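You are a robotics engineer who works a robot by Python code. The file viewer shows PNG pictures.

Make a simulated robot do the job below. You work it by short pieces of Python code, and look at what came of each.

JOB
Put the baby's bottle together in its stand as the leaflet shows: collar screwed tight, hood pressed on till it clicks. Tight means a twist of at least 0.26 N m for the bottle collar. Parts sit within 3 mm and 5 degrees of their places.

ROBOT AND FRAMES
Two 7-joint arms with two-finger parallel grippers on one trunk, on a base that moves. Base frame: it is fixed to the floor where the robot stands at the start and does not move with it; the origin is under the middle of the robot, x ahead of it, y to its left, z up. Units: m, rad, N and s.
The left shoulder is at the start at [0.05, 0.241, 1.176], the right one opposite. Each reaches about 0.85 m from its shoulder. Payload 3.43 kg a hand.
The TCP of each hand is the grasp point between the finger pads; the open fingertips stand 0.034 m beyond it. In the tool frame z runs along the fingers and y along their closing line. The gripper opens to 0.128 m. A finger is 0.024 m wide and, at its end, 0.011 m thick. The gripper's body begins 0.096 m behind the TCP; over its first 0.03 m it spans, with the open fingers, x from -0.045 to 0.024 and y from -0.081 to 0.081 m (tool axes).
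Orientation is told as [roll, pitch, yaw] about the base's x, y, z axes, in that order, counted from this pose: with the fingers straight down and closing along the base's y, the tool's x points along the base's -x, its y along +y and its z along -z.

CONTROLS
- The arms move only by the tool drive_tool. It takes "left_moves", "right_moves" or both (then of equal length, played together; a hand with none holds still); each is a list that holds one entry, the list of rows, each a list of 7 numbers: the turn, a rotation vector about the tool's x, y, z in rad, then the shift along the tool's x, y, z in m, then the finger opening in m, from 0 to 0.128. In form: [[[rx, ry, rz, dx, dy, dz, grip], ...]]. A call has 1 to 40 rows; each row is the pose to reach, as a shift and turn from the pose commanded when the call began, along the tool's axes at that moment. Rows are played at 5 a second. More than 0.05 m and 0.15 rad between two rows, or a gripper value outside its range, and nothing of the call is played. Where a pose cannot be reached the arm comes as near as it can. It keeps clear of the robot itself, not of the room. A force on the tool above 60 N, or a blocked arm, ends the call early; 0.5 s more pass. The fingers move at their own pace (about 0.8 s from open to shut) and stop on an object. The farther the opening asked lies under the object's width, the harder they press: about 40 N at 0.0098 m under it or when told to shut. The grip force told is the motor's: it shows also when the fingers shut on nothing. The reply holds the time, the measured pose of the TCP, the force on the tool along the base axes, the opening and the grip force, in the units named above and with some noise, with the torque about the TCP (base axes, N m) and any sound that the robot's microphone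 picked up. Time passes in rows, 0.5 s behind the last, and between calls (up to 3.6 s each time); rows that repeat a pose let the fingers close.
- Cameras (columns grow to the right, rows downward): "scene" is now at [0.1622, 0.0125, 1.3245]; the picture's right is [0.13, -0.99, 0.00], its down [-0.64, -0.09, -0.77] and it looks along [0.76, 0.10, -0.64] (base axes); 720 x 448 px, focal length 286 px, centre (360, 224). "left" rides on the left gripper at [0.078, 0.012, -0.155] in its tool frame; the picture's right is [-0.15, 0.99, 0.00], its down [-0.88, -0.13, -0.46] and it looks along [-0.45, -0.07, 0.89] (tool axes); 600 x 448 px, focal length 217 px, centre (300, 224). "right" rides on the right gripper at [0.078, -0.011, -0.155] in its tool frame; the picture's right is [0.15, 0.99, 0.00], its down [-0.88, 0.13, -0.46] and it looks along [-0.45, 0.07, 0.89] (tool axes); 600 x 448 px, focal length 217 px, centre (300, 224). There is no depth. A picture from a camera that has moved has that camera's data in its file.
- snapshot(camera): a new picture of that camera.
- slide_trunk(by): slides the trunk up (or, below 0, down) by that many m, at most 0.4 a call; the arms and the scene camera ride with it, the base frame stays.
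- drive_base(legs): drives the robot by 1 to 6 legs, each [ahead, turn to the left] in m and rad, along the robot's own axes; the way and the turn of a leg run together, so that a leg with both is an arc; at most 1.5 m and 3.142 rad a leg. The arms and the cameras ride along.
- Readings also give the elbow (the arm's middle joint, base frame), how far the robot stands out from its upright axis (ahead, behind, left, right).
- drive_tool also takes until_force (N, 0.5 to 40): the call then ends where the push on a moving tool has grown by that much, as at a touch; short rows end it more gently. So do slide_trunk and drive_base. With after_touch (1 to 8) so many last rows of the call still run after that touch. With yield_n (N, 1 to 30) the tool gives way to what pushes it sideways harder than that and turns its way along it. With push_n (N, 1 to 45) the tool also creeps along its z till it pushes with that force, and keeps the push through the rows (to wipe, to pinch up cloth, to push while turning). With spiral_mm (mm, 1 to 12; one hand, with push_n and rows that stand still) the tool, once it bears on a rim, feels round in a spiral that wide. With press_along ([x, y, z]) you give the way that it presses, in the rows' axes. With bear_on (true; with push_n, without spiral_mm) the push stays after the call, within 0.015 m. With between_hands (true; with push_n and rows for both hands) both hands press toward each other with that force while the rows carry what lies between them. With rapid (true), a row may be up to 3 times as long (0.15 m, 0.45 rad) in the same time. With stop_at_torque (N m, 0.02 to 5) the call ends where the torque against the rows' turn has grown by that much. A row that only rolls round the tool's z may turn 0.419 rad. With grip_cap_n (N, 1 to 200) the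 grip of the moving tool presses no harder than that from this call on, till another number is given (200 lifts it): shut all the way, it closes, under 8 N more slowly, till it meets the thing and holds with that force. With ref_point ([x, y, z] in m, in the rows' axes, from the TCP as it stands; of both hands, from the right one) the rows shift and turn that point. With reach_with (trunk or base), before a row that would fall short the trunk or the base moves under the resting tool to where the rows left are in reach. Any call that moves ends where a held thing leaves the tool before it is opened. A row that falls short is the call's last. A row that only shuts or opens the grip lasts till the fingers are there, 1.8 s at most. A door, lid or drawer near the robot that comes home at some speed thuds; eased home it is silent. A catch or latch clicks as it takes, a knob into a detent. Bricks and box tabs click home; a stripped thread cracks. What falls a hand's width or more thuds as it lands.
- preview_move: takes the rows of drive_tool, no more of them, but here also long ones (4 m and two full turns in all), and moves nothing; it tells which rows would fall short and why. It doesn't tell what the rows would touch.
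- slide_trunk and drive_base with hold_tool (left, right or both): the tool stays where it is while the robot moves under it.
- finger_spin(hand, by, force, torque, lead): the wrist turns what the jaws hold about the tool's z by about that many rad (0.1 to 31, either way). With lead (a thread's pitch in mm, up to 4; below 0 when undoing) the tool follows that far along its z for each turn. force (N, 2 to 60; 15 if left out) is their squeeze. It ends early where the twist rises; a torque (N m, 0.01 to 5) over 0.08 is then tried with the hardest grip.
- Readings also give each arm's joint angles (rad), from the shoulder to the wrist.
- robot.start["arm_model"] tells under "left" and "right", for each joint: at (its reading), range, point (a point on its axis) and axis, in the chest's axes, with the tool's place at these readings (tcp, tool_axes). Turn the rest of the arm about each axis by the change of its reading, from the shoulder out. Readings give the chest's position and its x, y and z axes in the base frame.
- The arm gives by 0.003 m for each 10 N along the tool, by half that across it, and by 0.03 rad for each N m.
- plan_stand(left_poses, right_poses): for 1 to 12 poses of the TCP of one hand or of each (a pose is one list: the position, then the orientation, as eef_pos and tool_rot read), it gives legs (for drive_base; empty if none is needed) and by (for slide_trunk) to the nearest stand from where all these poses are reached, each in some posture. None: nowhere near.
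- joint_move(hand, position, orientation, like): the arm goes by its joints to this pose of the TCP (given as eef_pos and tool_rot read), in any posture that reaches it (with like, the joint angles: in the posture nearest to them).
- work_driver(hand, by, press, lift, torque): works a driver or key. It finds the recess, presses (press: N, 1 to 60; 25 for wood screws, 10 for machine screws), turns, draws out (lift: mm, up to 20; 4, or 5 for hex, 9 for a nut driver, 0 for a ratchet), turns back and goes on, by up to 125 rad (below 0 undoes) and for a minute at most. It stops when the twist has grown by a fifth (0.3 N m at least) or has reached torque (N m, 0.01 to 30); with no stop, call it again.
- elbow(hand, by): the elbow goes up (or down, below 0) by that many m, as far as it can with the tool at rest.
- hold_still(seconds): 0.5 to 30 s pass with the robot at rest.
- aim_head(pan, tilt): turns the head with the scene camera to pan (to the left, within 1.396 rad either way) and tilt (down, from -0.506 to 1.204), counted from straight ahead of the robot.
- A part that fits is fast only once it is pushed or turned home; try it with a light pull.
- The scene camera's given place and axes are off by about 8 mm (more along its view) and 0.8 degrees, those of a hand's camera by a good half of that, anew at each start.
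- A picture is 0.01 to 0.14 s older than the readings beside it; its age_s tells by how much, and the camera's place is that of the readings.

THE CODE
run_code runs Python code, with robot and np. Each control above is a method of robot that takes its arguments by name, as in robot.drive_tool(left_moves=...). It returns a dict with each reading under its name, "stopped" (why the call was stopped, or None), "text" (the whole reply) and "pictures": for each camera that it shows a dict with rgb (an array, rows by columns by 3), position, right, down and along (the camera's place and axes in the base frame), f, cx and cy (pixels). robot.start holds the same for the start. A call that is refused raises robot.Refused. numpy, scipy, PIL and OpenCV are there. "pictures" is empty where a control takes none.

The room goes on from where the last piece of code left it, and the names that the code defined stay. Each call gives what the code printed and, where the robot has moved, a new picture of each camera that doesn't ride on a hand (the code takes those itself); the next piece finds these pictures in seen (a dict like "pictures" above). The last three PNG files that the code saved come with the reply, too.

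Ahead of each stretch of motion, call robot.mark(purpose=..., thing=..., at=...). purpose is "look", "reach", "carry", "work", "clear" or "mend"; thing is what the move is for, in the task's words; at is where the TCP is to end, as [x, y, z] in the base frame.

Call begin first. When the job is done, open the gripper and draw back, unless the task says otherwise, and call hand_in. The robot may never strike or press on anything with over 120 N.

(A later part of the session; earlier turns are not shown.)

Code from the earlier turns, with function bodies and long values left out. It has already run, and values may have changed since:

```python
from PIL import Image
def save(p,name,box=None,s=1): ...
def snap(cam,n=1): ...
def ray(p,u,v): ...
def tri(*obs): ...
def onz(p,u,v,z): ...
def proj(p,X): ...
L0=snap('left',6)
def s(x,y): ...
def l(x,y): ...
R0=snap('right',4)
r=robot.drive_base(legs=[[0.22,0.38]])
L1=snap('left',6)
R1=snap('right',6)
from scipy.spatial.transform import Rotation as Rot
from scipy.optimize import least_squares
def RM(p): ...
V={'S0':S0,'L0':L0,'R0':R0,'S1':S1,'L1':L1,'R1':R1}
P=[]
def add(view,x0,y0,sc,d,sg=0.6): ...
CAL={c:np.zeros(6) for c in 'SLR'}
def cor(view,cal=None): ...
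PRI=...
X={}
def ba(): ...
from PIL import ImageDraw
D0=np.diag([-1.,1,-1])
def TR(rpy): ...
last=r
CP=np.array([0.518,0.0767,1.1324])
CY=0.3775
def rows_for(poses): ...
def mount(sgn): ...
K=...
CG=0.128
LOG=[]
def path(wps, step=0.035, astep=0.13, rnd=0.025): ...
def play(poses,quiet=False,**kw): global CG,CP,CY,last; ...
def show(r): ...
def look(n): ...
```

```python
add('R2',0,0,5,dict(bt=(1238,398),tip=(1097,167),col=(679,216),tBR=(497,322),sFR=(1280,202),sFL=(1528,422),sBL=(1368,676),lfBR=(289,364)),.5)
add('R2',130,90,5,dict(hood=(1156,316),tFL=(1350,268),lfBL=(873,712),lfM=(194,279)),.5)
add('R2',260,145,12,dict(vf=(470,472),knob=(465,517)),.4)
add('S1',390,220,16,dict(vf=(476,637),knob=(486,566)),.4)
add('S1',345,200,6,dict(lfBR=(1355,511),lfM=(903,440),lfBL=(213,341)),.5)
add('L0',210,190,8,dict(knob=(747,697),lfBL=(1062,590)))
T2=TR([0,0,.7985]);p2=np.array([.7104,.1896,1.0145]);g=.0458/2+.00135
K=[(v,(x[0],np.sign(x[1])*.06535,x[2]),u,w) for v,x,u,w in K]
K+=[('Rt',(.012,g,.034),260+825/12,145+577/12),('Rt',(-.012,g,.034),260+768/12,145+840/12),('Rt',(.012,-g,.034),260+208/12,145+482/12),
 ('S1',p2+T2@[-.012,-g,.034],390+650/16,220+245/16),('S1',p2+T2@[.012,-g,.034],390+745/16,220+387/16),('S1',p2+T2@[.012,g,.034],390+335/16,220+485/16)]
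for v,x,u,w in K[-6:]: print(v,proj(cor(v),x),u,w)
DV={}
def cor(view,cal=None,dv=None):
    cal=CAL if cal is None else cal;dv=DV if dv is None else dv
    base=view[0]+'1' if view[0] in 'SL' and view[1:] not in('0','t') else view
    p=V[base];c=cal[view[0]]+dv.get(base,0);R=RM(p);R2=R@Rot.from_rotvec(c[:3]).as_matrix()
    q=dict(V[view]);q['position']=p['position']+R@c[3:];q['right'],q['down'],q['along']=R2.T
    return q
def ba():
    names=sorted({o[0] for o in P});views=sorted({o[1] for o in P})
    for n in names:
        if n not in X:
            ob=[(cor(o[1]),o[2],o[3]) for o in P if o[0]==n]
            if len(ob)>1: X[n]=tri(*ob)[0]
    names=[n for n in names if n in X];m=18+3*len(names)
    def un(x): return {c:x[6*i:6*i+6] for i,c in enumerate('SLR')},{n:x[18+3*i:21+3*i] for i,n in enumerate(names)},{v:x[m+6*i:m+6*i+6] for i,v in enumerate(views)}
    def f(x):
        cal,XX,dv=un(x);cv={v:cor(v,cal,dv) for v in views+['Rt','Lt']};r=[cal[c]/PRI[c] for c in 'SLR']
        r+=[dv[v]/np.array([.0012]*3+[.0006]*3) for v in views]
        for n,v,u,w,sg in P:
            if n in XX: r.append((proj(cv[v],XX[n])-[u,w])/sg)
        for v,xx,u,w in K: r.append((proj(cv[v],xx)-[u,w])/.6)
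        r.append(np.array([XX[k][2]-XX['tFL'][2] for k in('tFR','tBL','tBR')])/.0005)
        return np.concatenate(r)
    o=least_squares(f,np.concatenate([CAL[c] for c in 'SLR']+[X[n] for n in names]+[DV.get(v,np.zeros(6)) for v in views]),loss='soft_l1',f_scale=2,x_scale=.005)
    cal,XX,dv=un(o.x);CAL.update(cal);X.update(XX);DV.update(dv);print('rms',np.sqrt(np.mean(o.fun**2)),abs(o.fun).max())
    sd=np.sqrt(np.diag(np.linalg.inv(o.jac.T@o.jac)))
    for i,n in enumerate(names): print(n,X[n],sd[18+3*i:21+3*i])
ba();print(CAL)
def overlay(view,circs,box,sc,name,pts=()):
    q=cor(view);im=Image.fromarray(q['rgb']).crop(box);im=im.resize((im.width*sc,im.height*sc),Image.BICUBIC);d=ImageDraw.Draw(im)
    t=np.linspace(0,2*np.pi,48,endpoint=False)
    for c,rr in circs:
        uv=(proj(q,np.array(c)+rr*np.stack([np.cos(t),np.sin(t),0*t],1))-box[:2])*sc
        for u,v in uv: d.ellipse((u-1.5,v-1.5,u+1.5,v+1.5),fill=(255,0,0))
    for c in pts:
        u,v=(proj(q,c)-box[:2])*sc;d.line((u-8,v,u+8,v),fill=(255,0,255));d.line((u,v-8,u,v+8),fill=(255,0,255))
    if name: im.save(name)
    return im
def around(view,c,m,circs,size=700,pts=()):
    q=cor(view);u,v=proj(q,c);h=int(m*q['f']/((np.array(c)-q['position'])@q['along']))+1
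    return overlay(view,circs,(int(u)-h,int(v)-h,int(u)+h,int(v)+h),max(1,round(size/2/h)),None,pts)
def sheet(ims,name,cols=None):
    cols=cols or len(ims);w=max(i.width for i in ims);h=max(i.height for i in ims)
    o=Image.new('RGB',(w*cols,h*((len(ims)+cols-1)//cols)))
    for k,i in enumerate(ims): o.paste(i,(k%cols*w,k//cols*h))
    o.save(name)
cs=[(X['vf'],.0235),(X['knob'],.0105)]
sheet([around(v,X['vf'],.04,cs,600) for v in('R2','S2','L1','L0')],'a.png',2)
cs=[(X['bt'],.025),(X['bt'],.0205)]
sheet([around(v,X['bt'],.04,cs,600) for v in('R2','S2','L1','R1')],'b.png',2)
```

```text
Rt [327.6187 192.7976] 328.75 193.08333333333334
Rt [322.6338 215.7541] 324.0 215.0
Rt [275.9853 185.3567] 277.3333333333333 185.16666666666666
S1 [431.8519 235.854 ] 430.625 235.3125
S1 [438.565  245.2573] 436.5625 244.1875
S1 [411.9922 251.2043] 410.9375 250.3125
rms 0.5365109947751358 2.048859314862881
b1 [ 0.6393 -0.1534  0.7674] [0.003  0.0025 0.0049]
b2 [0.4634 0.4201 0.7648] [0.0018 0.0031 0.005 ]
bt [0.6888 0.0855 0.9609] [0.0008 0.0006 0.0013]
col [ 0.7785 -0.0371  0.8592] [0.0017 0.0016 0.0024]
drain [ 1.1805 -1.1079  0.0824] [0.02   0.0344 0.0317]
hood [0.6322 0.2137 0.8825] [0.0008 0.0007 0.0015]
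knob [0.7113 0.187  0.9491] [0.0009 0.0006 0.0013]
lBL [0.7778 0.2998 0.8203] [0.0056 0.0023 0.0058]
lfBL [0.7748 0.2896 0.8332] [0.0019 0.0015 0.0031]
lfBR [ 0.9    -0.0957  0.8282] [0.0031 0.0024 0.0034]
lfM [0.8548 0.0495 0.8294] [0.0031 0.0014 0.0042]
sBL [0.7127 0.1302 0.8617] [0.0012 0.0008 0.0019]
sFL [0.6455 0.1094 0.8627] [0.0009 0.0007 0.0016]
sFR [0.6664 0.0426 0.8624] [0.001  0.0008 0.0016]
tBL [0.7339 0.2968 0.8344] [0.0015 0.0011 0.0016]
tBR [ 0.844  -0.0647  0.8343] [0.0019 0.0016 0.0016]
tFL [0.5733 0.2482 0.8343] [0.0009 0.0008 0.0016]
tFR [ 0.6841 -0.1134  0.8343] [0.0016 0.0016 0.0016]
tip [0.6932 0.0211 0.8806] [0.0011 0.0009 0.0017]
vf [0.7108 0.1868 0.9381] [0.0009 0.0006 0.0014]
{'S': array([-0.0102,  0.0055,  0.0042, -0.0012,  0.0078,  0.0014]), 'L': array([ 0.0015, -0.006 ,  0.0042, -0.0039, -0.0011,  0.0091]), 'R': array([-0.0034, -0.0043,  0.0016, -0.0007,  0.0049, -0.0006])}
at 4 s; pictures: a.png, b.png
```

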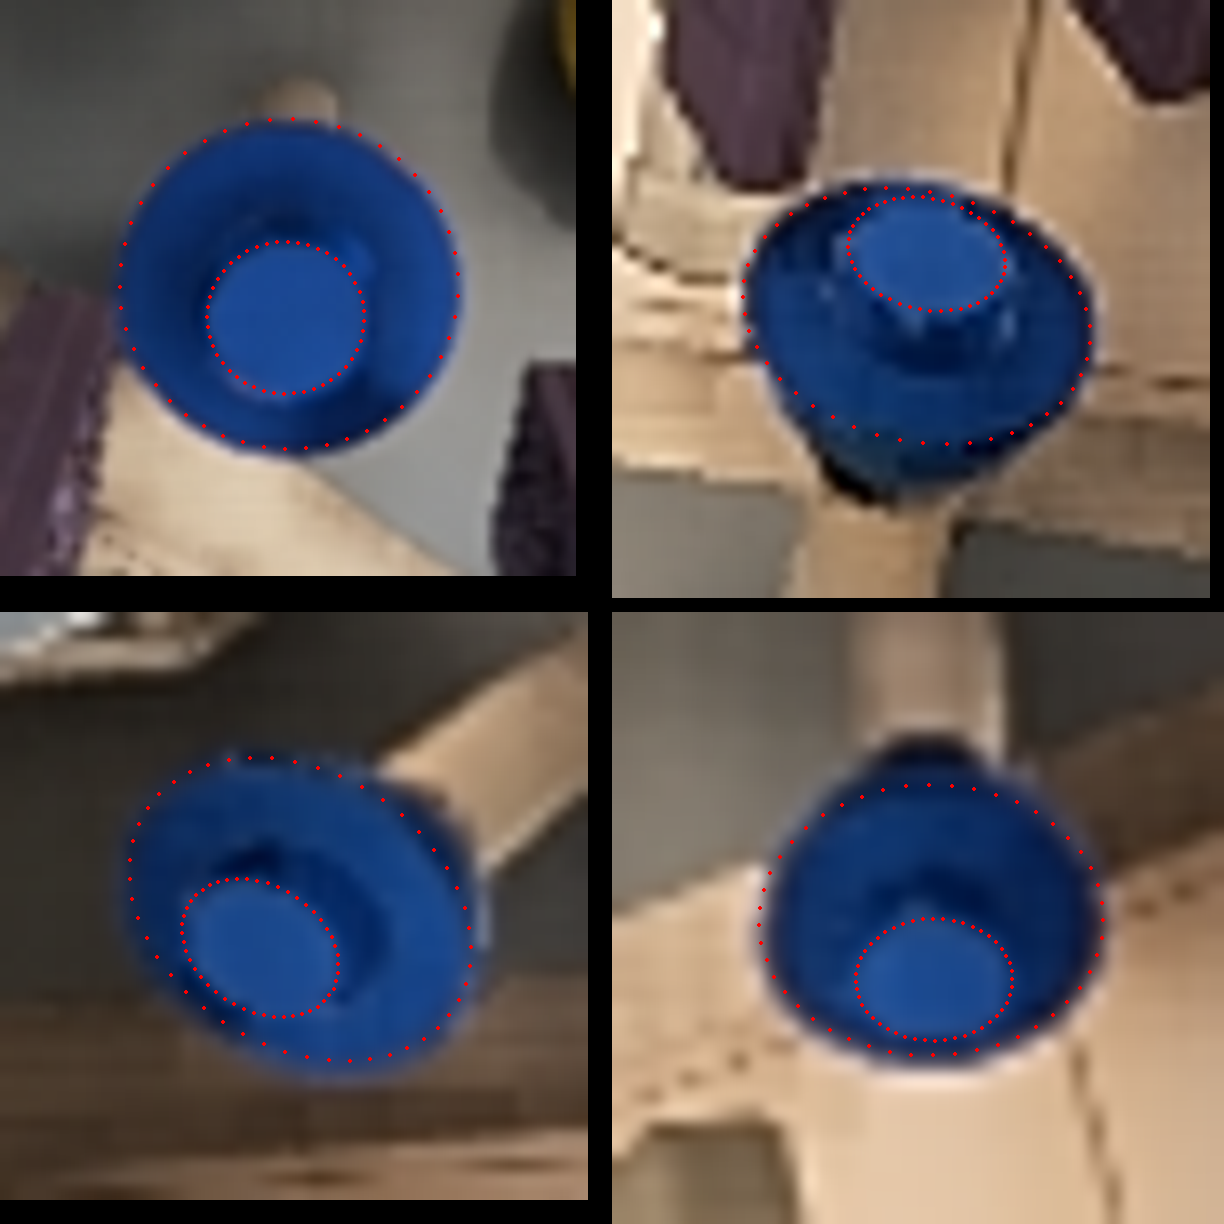

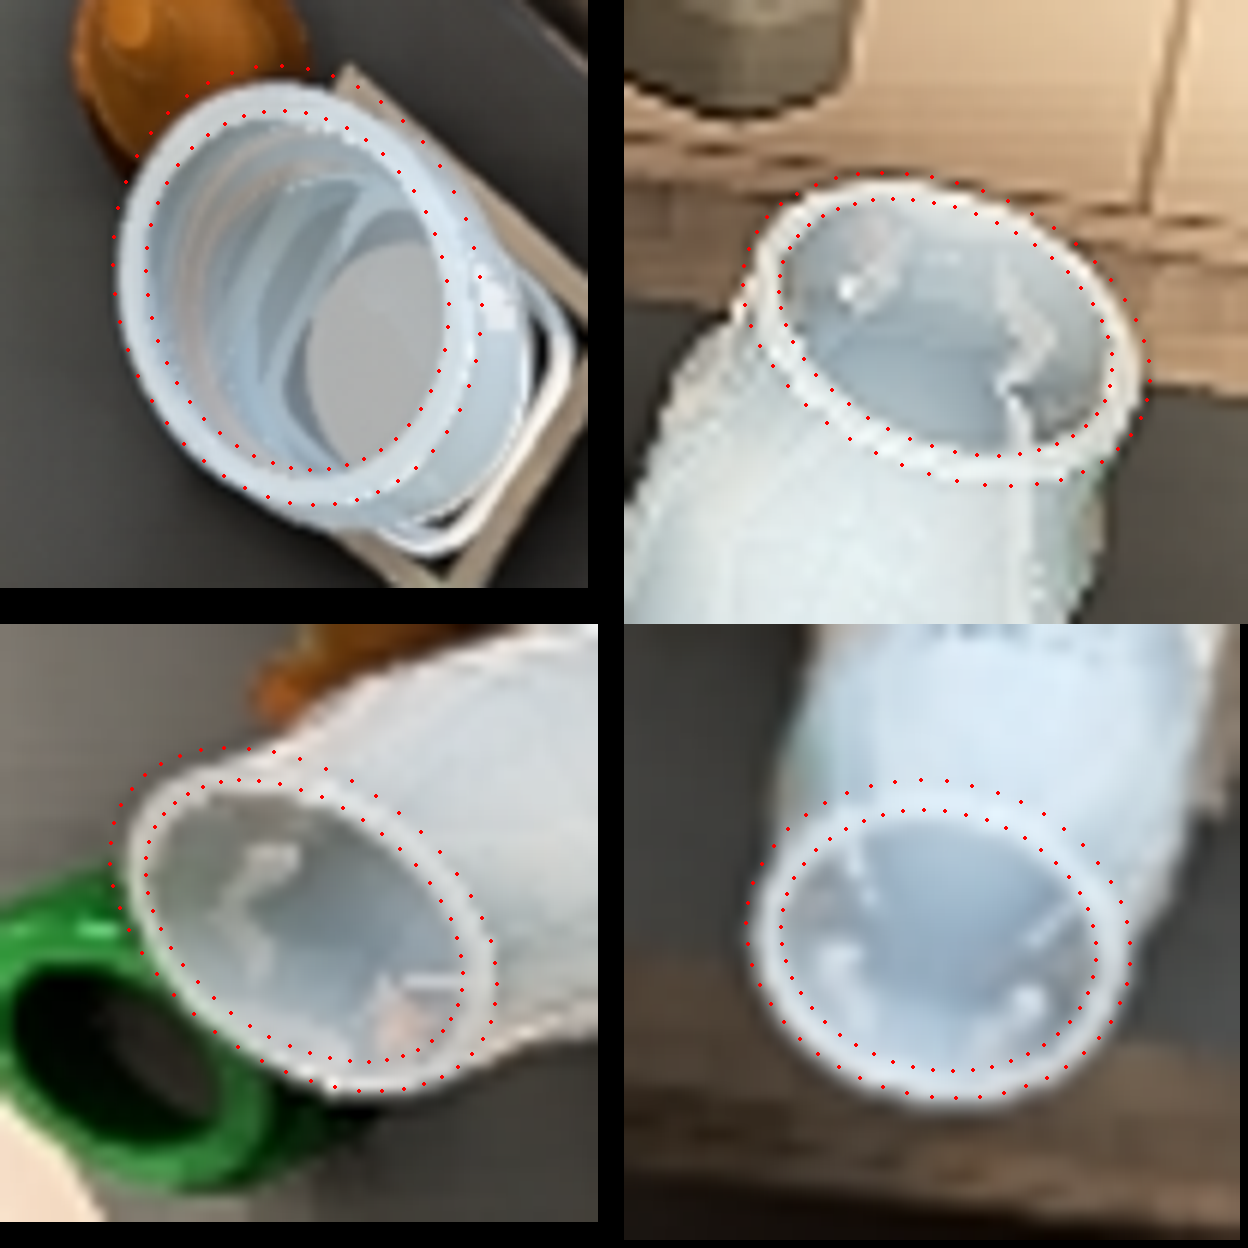

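```python
RAD=dict(bt=.0225,hood=.026,col=.018,vf=.024,knob=.0105)
_t=np.linspace(0,2*np.pi,64,endpoint=False);_C=np.stack([np.cos(_t),np.sin(_t),0*_t],1)
def pe(q,c,rr):
    if not rr: return proj(q,c)
    R=RM(q).T;H=np.array([[q['f'],0,q['cx']],[0,q['f'],q['cy']],[0,0,1]])@np.stack([R[:,0],R[:,1],R@(c-q['position'])],1)
    e=(H@np.diag([rr*rr,rr*rr,-1])@H.T)[:,2];return e[:2]/e[2]
def ba(pr=None):
    names=sorted({o[0] for o in P});views=sorted({o[1] for o in P})
    for n in names:
        if n not in X:
            ob=[(cor(o[1]),o[2],o[3]) for o in P if o[0]==n]
            if len(ob)>1: X[n]=tri(*ob)[0]
    names=[n for n in names if n in X];m=18+3*len(names)
    def un(x): return {c:x[6*i:6*i+6] for i,c in enumerate('SLR')},{n:x[18+3*i:21+3*i] for i,n in enumerate(names)},{v:x[m+6*i:m+6*i+6] for i,v in enumerate(views)}
    def f(x):
        cal,XX,dv=un(x);cv={v:cor(v,cal,dv) for v in views+['Rt','Lt']};r=[cal[c]/PRI[c] for c in 'SLR']
        r+=[dv[v]/np.array([.0012]*3+[.0006]*3) for v in views]
        for n,v,u,w,sg in P:
            if n in XX: r.append((pe(cv[v],XX[n],RAD.get(n))-[u,w])/sg)
        for v,xx,u,w in K: r.append((proj(cv[v],xx)-[u,w])/.6)
        r.append(np.array([XX[k][2]-XX['tFL'][2] for k in('tFR','tBL','tBR')])/.0005)
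        return np.concatenate(r)
    o=least_squares(f,np.concatenate([CAL[c] for c in 'SLR']+[X[n] for n in names]+[DV.get(v,np.zeros(6)) for v in views]),loss='soft_l1',f_scale=2,x_scale=.005)
    cal,XX,dv=un(o.x);CAL.update(cal);X.update(XX);DV.update(dv);print('rms',np.sqrt(np.mean(o.fun**2)),abs(o.fun).max())
    sd=np.sqrt(np.diag(np.linalg.inv(o.jac.T@o.jac)))
    for i,n in enumerate(names):
        if pr is None or n in pr: print(n,X[n],sd[18+3*i:21+3*i])
ba(['bt','hood','col','vf','knob','tip','tFL','sFR','sBL'])
kx=(X['knob']+X['vf'])/2
tgt=[kx[0],kx[1],X['vf'][2]+.003+.034]
assert np.linalg.norm(np.array(tgt)-[.711,.187,.975])<.003
robot.mark(purpose='reach',thing='blue vent',at=tgt)
ps=path([[tgt[0],tgt[1],.995,.8,.04],[*tgt,.8,.036]],step=.015)
play(np.vstack([ps,[[*tgt,.8,0]]]),grip_cap_n=18)
look(3)
sheet([around(v,X['vf'],.05,[],600) for v in('R3','S3','L3')],'a.png',3)
```

```text
rms 0.5295092945847444 2.077756312121153
bt [0.6895 0.0862 0.9609] [0.0008 0.0006 0.0012]
col [ 0.7789 -0.0364  0.8594] [0.0017 0.0016 0.0024]
hood [0.6329 0.2142 0.8829] [0.0009 0.0007 0.0015]
knob [0.7115 0.1871 0.9491] [0.0009 0.0006 0.0013]
sBL [0.7127 0.1302 0.8618] [0.0012 0.0008 0.0019]
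sFR [0.6665 0.0427 0.8626] [0.001  0.0009 0.0016]
tFL [0.5734 0.2483 0.8344] [0.0009 0.0008 0.0016]
tip [0.6932 0.0213 0.881 ] [0.0011 0.0009 0.0017]
vf [0.7114 0.1873 0.9384] [0.0009 0.0006 0.0014]
time_s: 7.3
right_eef_pos: [0.7118, 0.1889, 0.9741]
right_tool_rot: [0.005, 0.001, 0.798]
right_force: [0.5, -0.5, 1.6]
right_torque: [0.02, -0.07, 0.0]
right_grip_width: 0.0233
right_finger_force: 16.0
right_joint angles: [1.648, 0.255, -1.573, 1.318, -1.499, 1.604, -2.498]
right_elbow: [0.6573, -0.1061, 1.2003]
right joints allow a turn about the tool's z of: [5.585, -0.349]
chest position: [0.2151, 0.0413, 1.176] | stopped: None
cmd [0.7114 0.1872 0.9754] 0.8
at 7 s; pictures: scene, a.png
```

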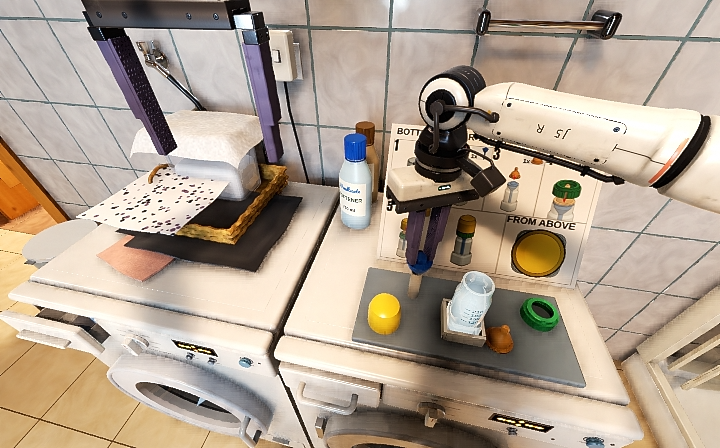

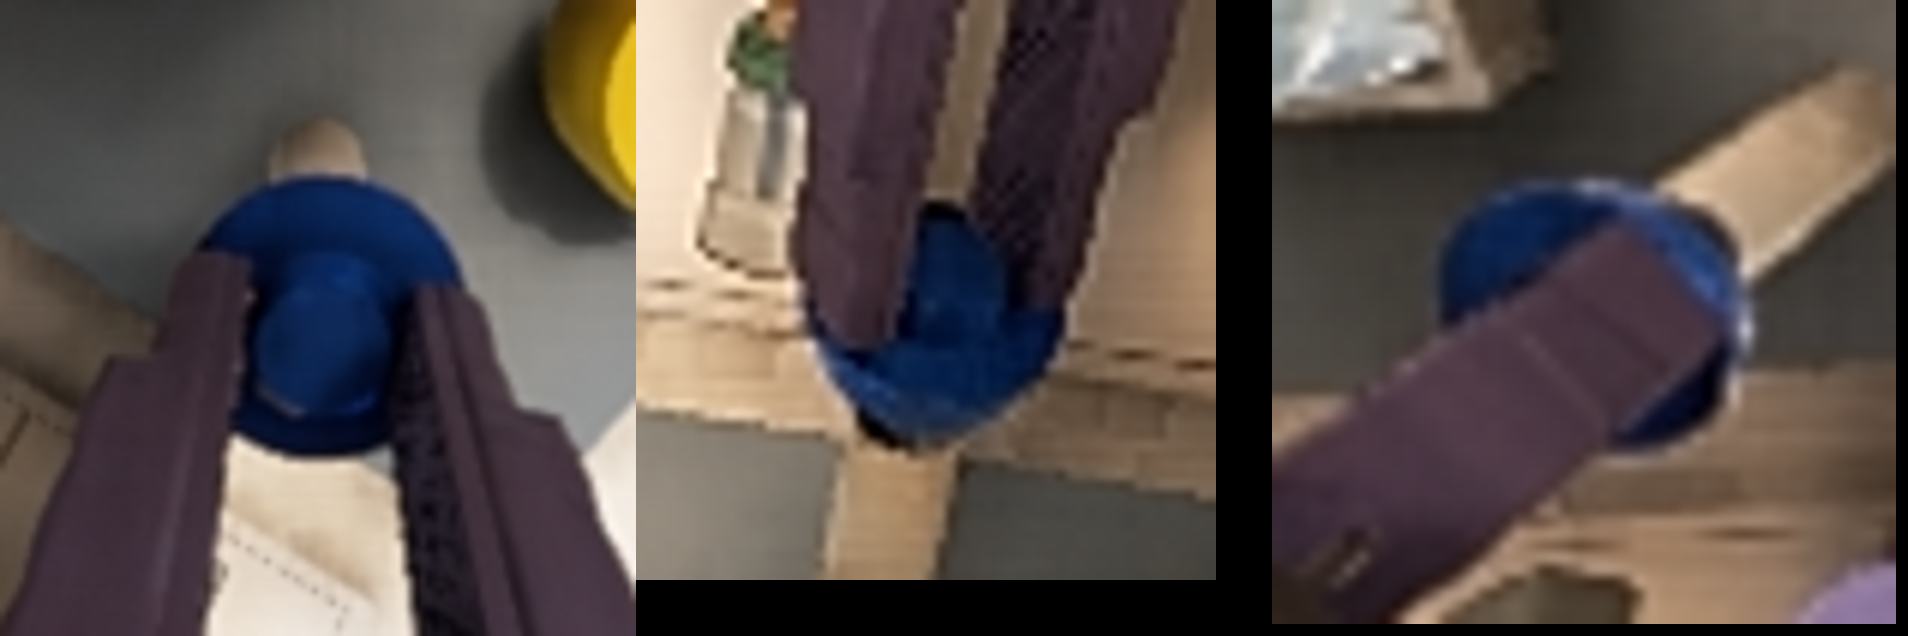

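```python
B=X['bt'].copy()
robot.mark(purpose='carry',thing='blue vent',at=[B[0],B[1],1.0])
play(path([[CP[0],CP[1],1.122,.8,0],[B[0],B[1],1.122,.8,0],[B[0],B[1],1.105,.8,0]],step=.03,rnd=.04))
look(4)
c=np.array([B[0],B[1],1.02])
sheet([around(v,c,.09,[],700,pts=[B,CP-[0,0,.037]]) for v in('R4','S4','L4')],'a.png',3)
save(V['R4'],'b.png',(100,40,450,260),4)
```

```text
time_s: 10.0
right_eef_pos: [0.6894, 0.0869, 1.1032]
right_tool_rot: [0.003, -0.001, 0.798]
right_force: [0.3, 0.3, 0.2]
right_torque: [-0.03, 0.03, -0.01]
right_grip_width: 0.0233
right_finger_force: 15.6
right_joint angles: [1.906, 0.548, -1.506, 1.607, -1.269, 1.791, -2.457]
right_elbow: [0.6487, -0.2032, 1.2637]
right joints allow a turn about the tool's z of: [5.934, -0.524]
chest position: [0.2151, 0.0413, 1.1757] | stopped: None
cmd [0.6895 0.0862 1.105 ] 0.8
at 10 s; pictures: scene, b.png
```

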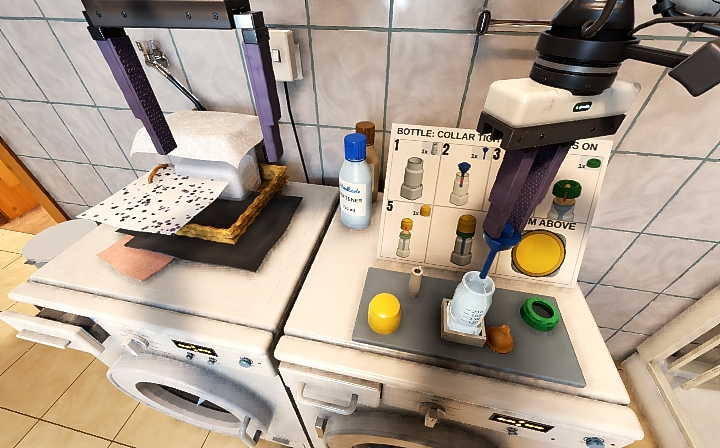

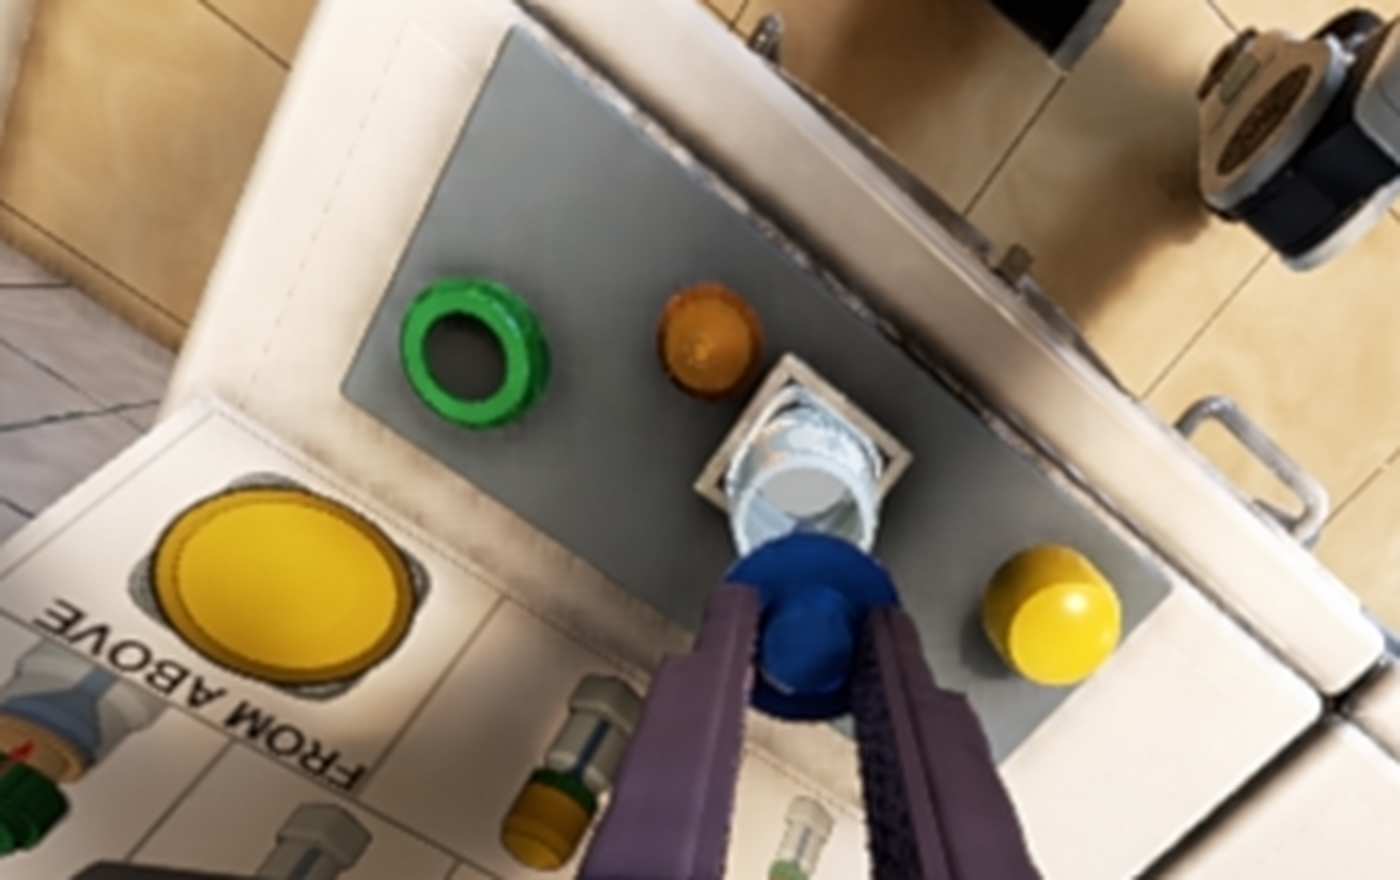

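```python
def tcp(): return np.array(last['right_eef_pos'])
f4=tcp()-[0,0,.0357]
sheet([around(v,c,.09,[(f4,.0245)],800,pts=[B,f4-[0,0,.1]]) for v in('S4','L4')],'a.png',2)
overlay('R4',[(f4,.0245),(f4+[0,0,.011],.0105),(B,.0205)],(250,100,350,230),10,'b.png')
save(V['R3'],'c.png',(0,0,440,220),4)
```

```text
at 10 s; pictures: a.png, b.png, c.png
```

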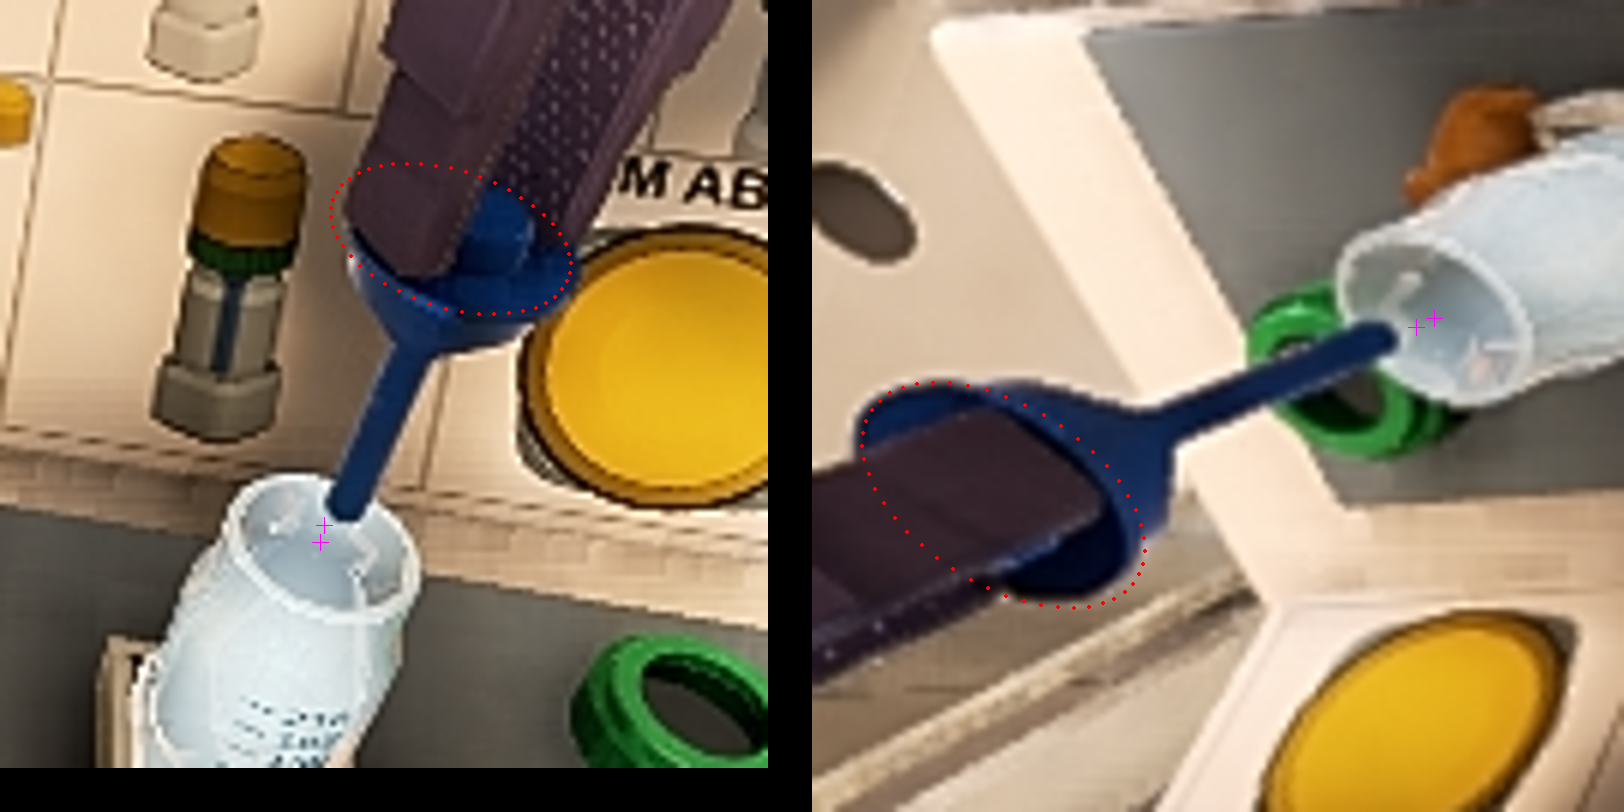

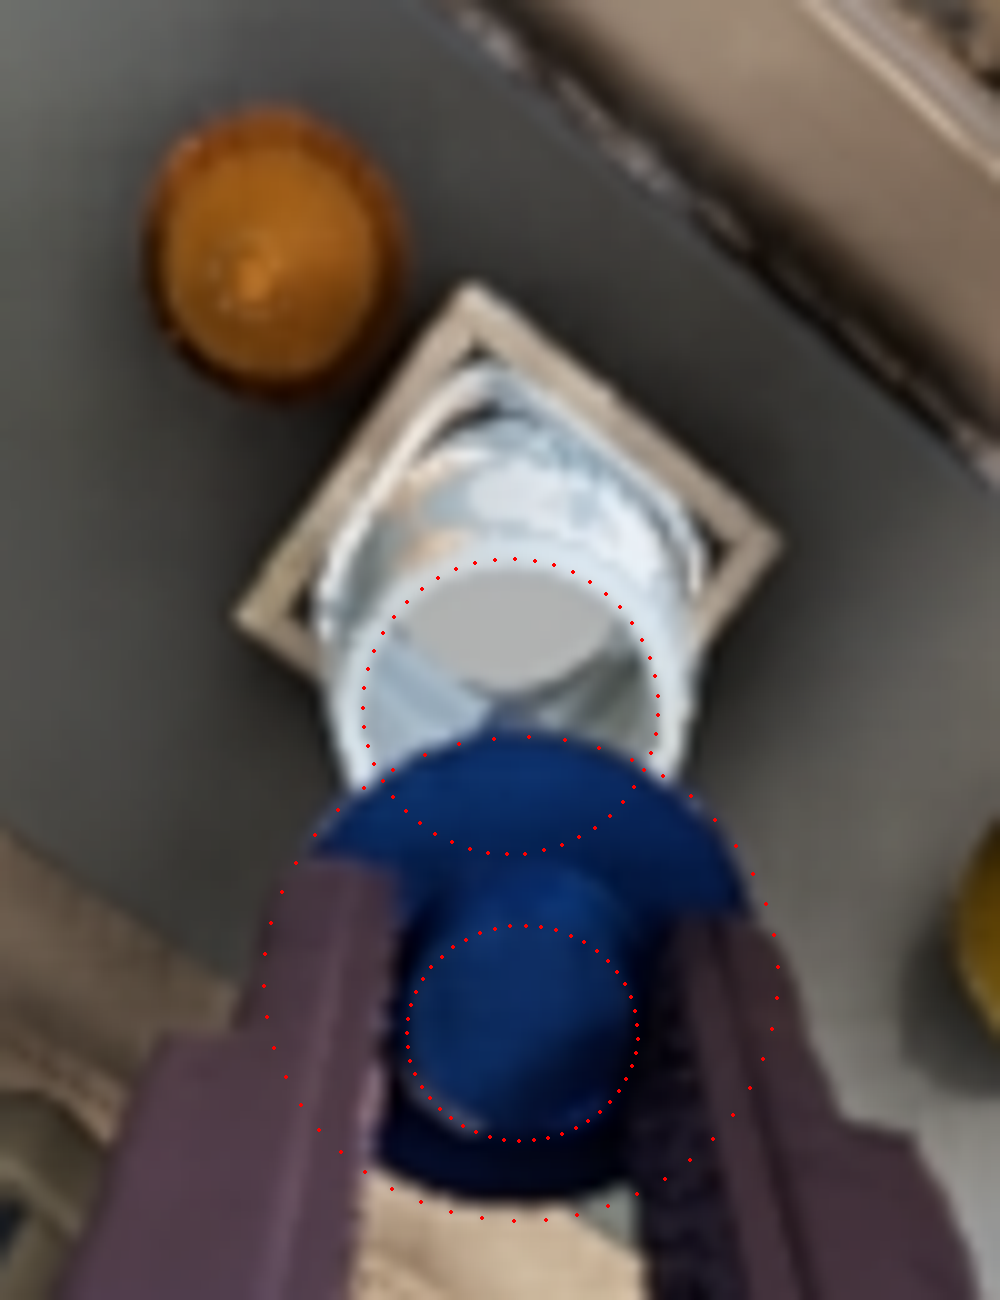

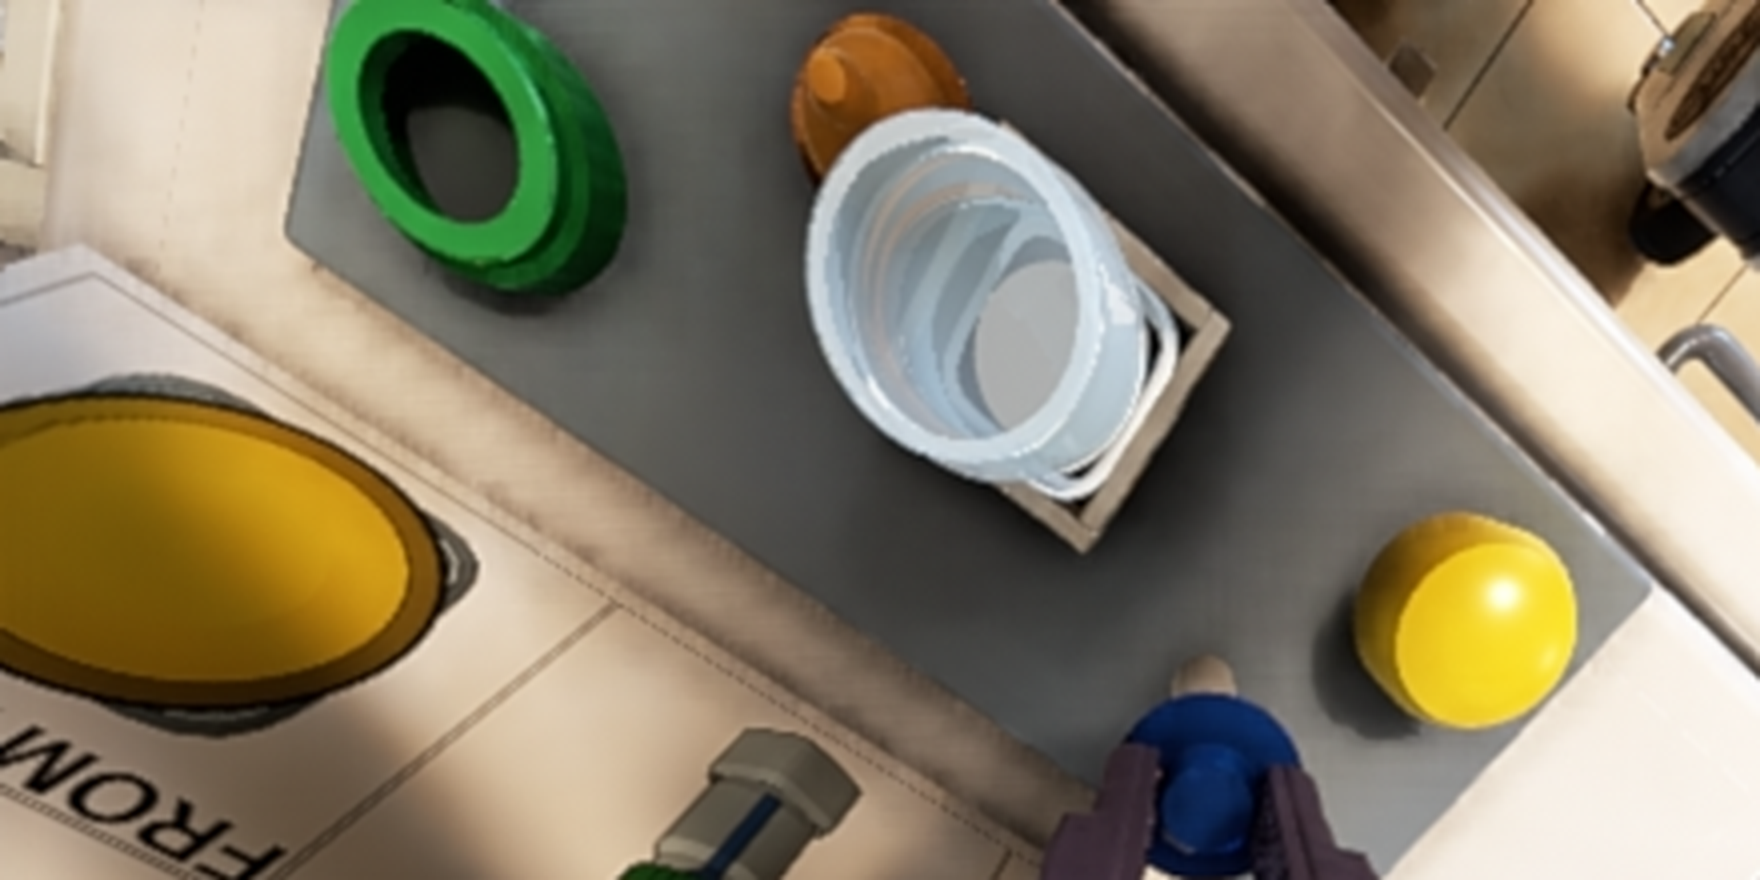

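```python
add('R3',0,0,4,dict(bt=(957,286),tip=(825,76),col=(441,127),tBR=(283,234),sFL=(1232,324),sBL=(1085,556),lfBR=(97,273),lfM=(619,603),hood=(1486,635),tFL=(1650,594)),.5)
add('R4',100,40,4,dict(col=(463,356),tBR=(340,391),tFR=(513,27),tFL=(1172,590),hood=(1064,631),lfBR=(215,412),lfM=(503,598)),.5)
add('R4',250,100,10,dict(tip=(252,280),tf=(276,254),sFR=(470,275),sFL=(788,540),bt=(511,712),vf4=(519,966)),.4)
RAD.update(vf4=.024,tf=.024)
add('S1',345,200,6,dict(tf=(925,842)),.8);add('L0',210,190,8,dict(tf=(256,500)),.8);add('S0',270,170,8,dict(tf=(915,492)),.8)
u=pe(cor('S4'),f4,.024)+[11/6,3/6];P.append(('vf4','S1',*u,.7))
u=pe(cor('L4'),f4,.024)+[-4/7,-5/7];P.append(('vf4','L1',*u,.7))
ba(['bt','hood','col','vf','vf4','knob','tip','tf','tFL','sFR','sBL']);print(CAL)
print([ (np.array(l[2]['right_eef_pos'])-l[0]) for l in LOG])
tf=X['tf'];z0=X['tFL'][2];t0=np.array([*X['tip'][:2],z0])
prof=[(0,.0245),(.003,.0245),(.003,.018),(.012,.018),(.025,.013),(.033,.007),(.043,.007),(.047,.004)]
sheet([around(v,t0+[0,0,.02],.04,cs,600) for cs in([],[(t0+[0,0,h],rr) for h,rr in prof]) for v in('S0','S4','L0')],'a.png',3)
```

```text
rms 0.5683621606470866 2.090480299669982
bt [0.6894 0.0864 0.9611] [0.0006 0.0005 0.001 ]
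col [ 0.7789 -0.0366  0.8589] [0.0011 0.0011 0.0017]
hood [0.6328 0.2142 0.8828] [0.0006 0.0006 0.0012]
knob [0.7115 0.1872 0.9491] [0.0007 0.0006 0.0013]
sBL [0.7131 0.1306 0.8616] [0.0009 0.0006 0.0018]
sFR [0.6662 0.0428 0.8626] [0.0008 0.0007 0.0014]
tFL [0.574  0.2489 0.8343] [0.0007 0.0007 0.0013]
tf [0.6926 0.0205 0.8392] [0.0011 0.0009 0.0023]
tip [0.6932 0.0212 0.8815] [0.0008 0.0007 0.0013]
vf [0.7114 0.1875 0.9384] [0.0008 0.0006 0.0013]
vf4 [0.6888 0.0854 1.067 ] [0.0007 0.0005 0.001 ]
{'S': array([-0.0089,  0.0049,  0.0039, -0.0011,  0.0085,  0.0019]), 'L': array([ 0.001 , -0.0051,  0.0044, -0.0041, -0.0012,  0.009 ]), 'R': array([-0.0037, -0.0028,  0.0016, -0.001 ,  0.0049, -0.0006])}
[array([-0.0001,  0.0001, -0.001 ]), array([ 0.0004,  0.0017, -0.0013]), array([-0.0001,  0.0007, -0.0018])]
at 10 s; pictures: a.png
```

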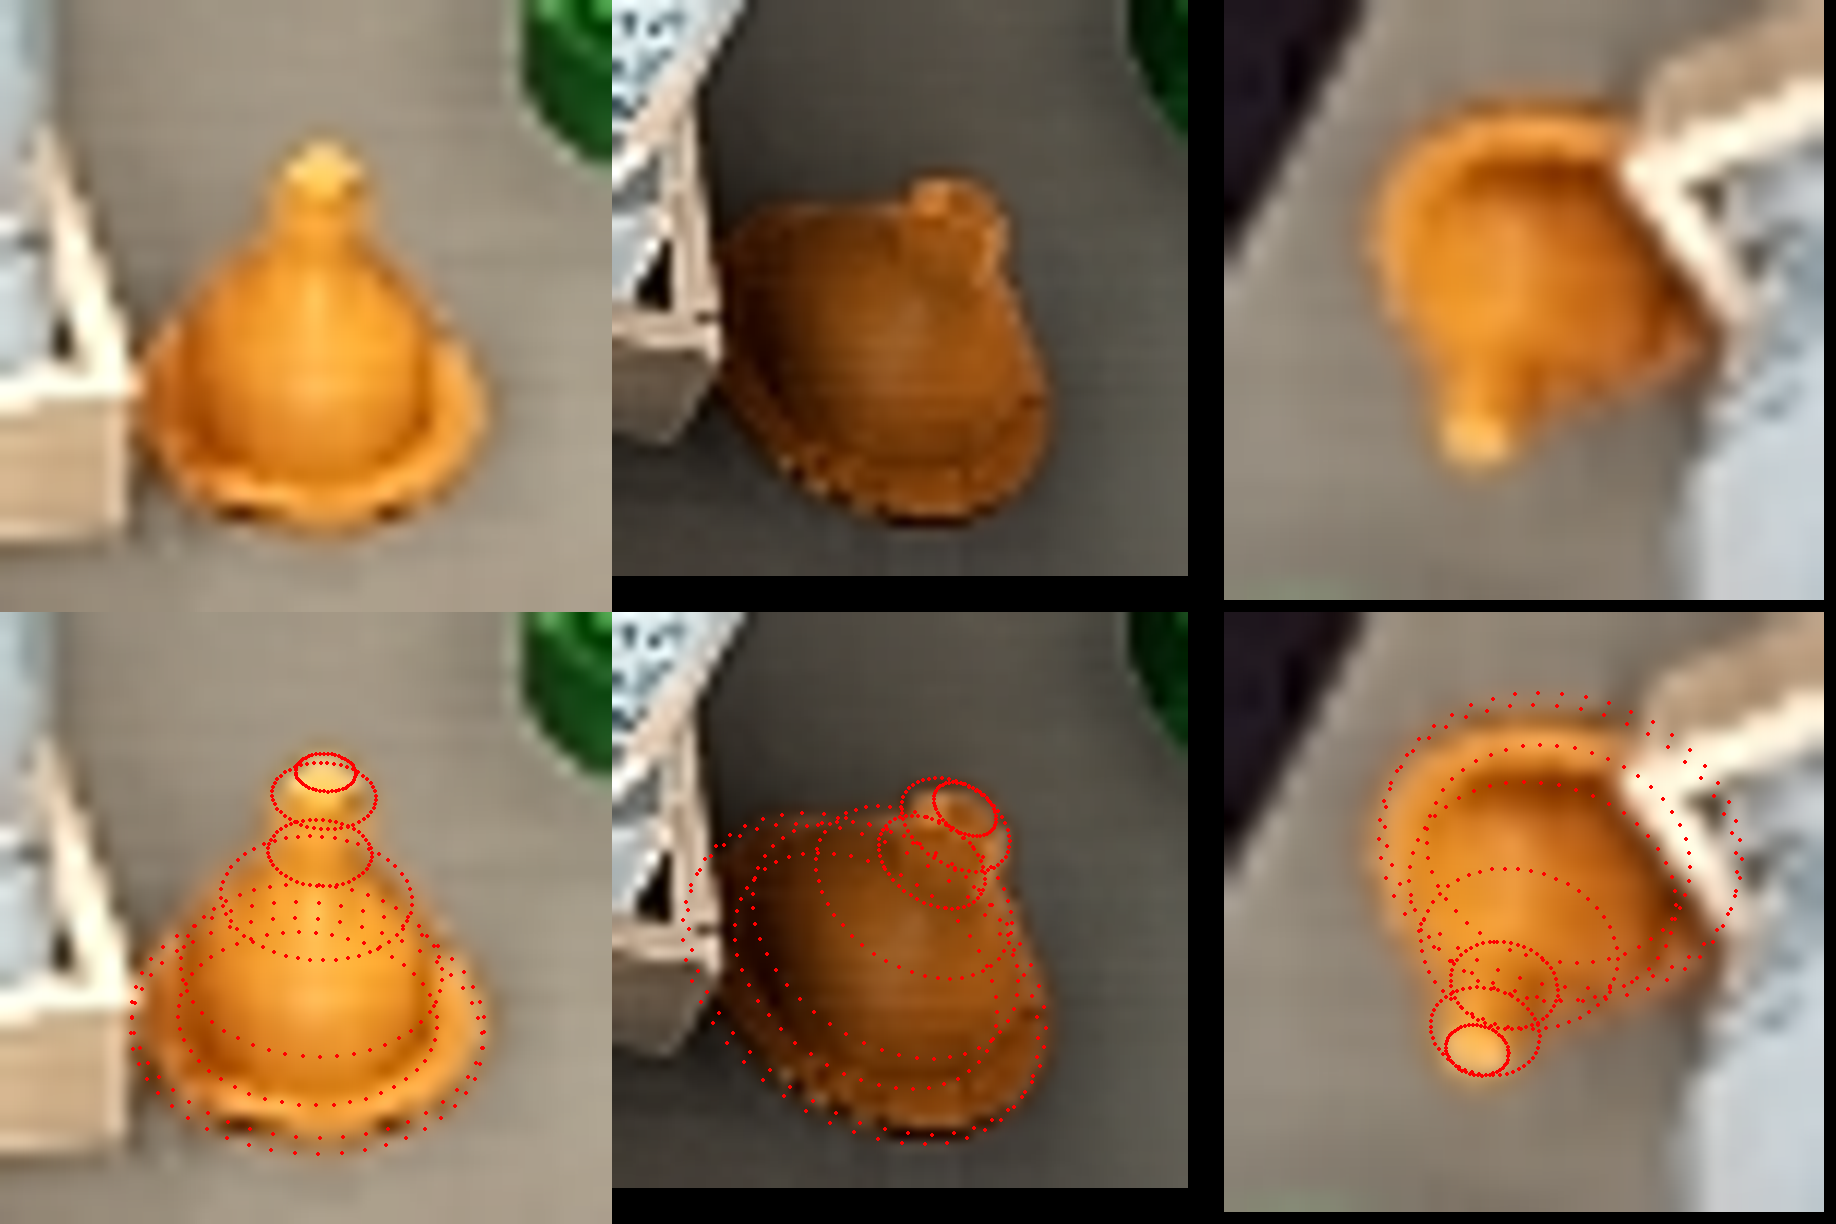

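```python
B=X['bt'].copy()
x,y=CP[:2]+B[:2]-X['vf4'][:2]
robot.mark(purpose='carry',thing='blue vent',at=[x,y,1.001])
play(path([[x,y,1.008,.8,0]],step=.025))
play([[x,y,z,.8,0] for z in np.arange(1.006,0.9965,-.0015)],until_force=2.5)
look(5)
sheet([around(v,B,.045,[(B+[0,0,.002],.024)],600) for v in('R5','S5','L5')],'a.png',3)
```

```text
time_s: 11.5
right_eef_pos: [0.6913, 0.0871, 1.0071]
right_tool_rot: [0.001, -0.001, 0.798]
right_force: [0.6, 1.1, -0.6]
right_torque: [-0.02, 0.0, 0.0]
right_grip_width: 0.0233
right_finger_force: 15.7
right_joint angles: [1.759, 0.59, -1.6, 1.723, -1.405, 1.618, -2.424]
right_elbow: [0.6527, -0.212, 1.2283]
right joints allow a turn about the tool's z of: [5.76, -0.524]
chest position: [0.2152, 0.0412, 1.1754] | stopped: None
cmd [0.6901 0.0873 1.008 ] 0.8
time_s: 13.4
right_eef_pos: [0.6912, 0.0876, 0.9996]
right_tool_rot: [0.003, -0.001, 0.798]
right_force: [-0.8, -0.5, 0.6]
right_torque: [-0.01, 0.02, 0.05]
right_grip_width: 0.0233
right_finger_force: 15.6
right_joint angles: [1.745, 0.59, -1.606, 1.728, -1.417, 1.606, -2.424]
right_elbow: [0.6547, -0.2089, 1.2224]
right joints allow a turn about the tool's z of: [5.76, -0.524]
chest position: [0.2152, 0.0411, 1.1753]
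stopped in row 7 (right hand): the force on the tool changed by as much as was asked; the commanded pose now lies on the row's line, as far along as the tool got | stopped: stopped in row 7 (right hand): the force on the tool changed by as much as was asked; the commanded pose now lies on the row's line, as far along as the tool got
cmd [0.6912 0.0876 0.9996] 0.798
at 13 s; pictures: scene, a.png
```

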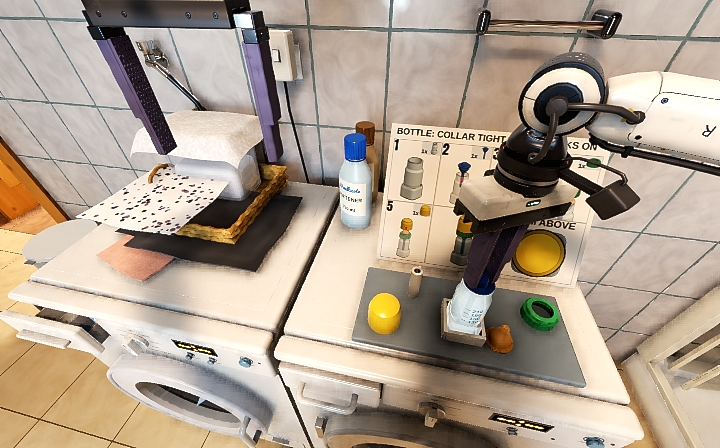

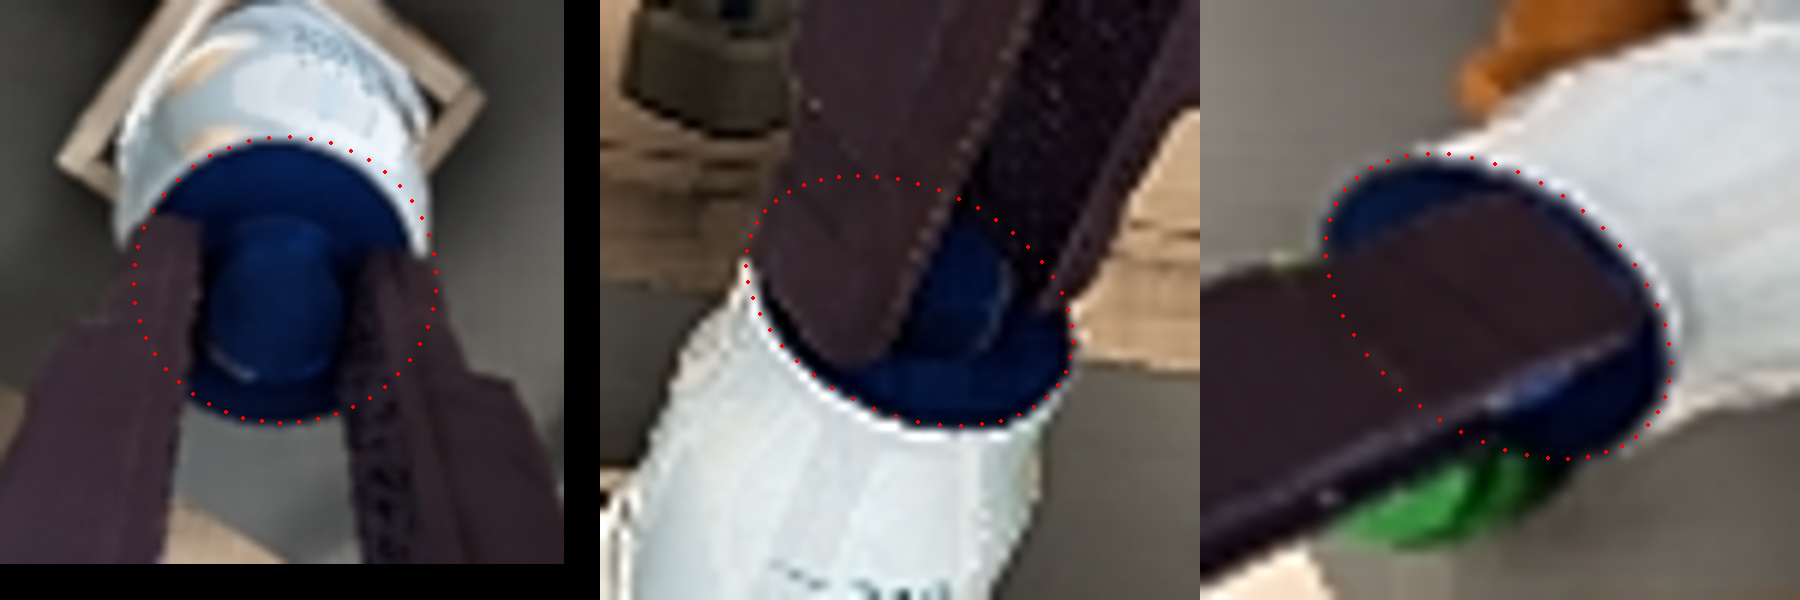

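```python
CP=np.array([x,y,1.0005]);CY=.8
OFF=np.array([.0005,.0005,-.0012])   # reading minus command
tt=(X['tip']*2+X['tf'])/3-OFF
robot.mark(purpose='clear',thing='blue vent',at=[x,y,1.03])
CG=.034
ps=path([[x,y,1.034,.8,.034],[tt[0],tt[1],1.034,1.0,.028],[tt[0],tt[1],.93,1.0,.028]],step=.025,rnd=.025)
pre=[[x,y,1.0005,.8,.034]]
play(pre)
robot.mark(purpose='reach',thing='teat',at=[tt[0],tt[1],.90])
play(ps)
look(6)
t0=np.array([*(tt+OFF)[:2],z0])
sheet([around('R6',t0+[0,0,.03],.045,[(t0+[0,0,.004],.0235),(t0+[0,0,.047],.004)],700),around('S6',t0+[0,0,.05],.07,[],700)],'a.png')
sheet([around(v,B,.04,[(B+[0,0,.002],.024),(B+[0,0,.014],.0105)],600) for v in('S6','L6')],'b.png')
save(V['S2'],'c.png',(490,145,610,230),10)
```

```text
time_s: 14.1
right_eef_pos: [0.6912, 0.0876, 0.9996]
right_tool_rot: [0.003, -0.001, 0.798]
right_force: [-0.5, 0.3, 1.1]
right_mean force: [-0.04, 0.05, -0.23]
right_torque: [-0.03, 0.0, -0.01]
right_grip_width: 0.0343
right_finger_force: 0.1
right_joint angles: [1.745, 0.59, -1.606, 1.728, -1.417, 1.606, -2.424]
right_elbow: [0.6547, -0.2089, 1.2224]
right joints allow a turn about the tool's z of: [5.76, -0.524]
chest position: [0.2152, 0.0412, 1.1754] | stopped: None
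cmd [0.6901 0.0873 1.0005] 0.8
time_s: 16.5
right_eef_pos: [0.6929, 0.0218, 0.9302]
right_tool_rot: [0.004, -0.002, 0.994]
right_force: [-0.8, -0.1, -0.8]
right_torque: [-0.02, -0.02, -0.03]
right_grip_width: 0.0283
right_finger_force: 0.1
right_joint angles: [1.613, 0.806, -1.658, 1.894, -1.56, 1.504, -2.674]
right_elbow: [0.644, -0.2781, 1.1808]
right joints allow a turn about the tool's z of: [5.585, -0.175]
chest position: [0.2159, 0.0409, 1.176] | stopped: None
cmd [0.6925 0.0205 0.93  ] 1.0
at 16 s; pictures: scene, a.png, b.png, c.png
```

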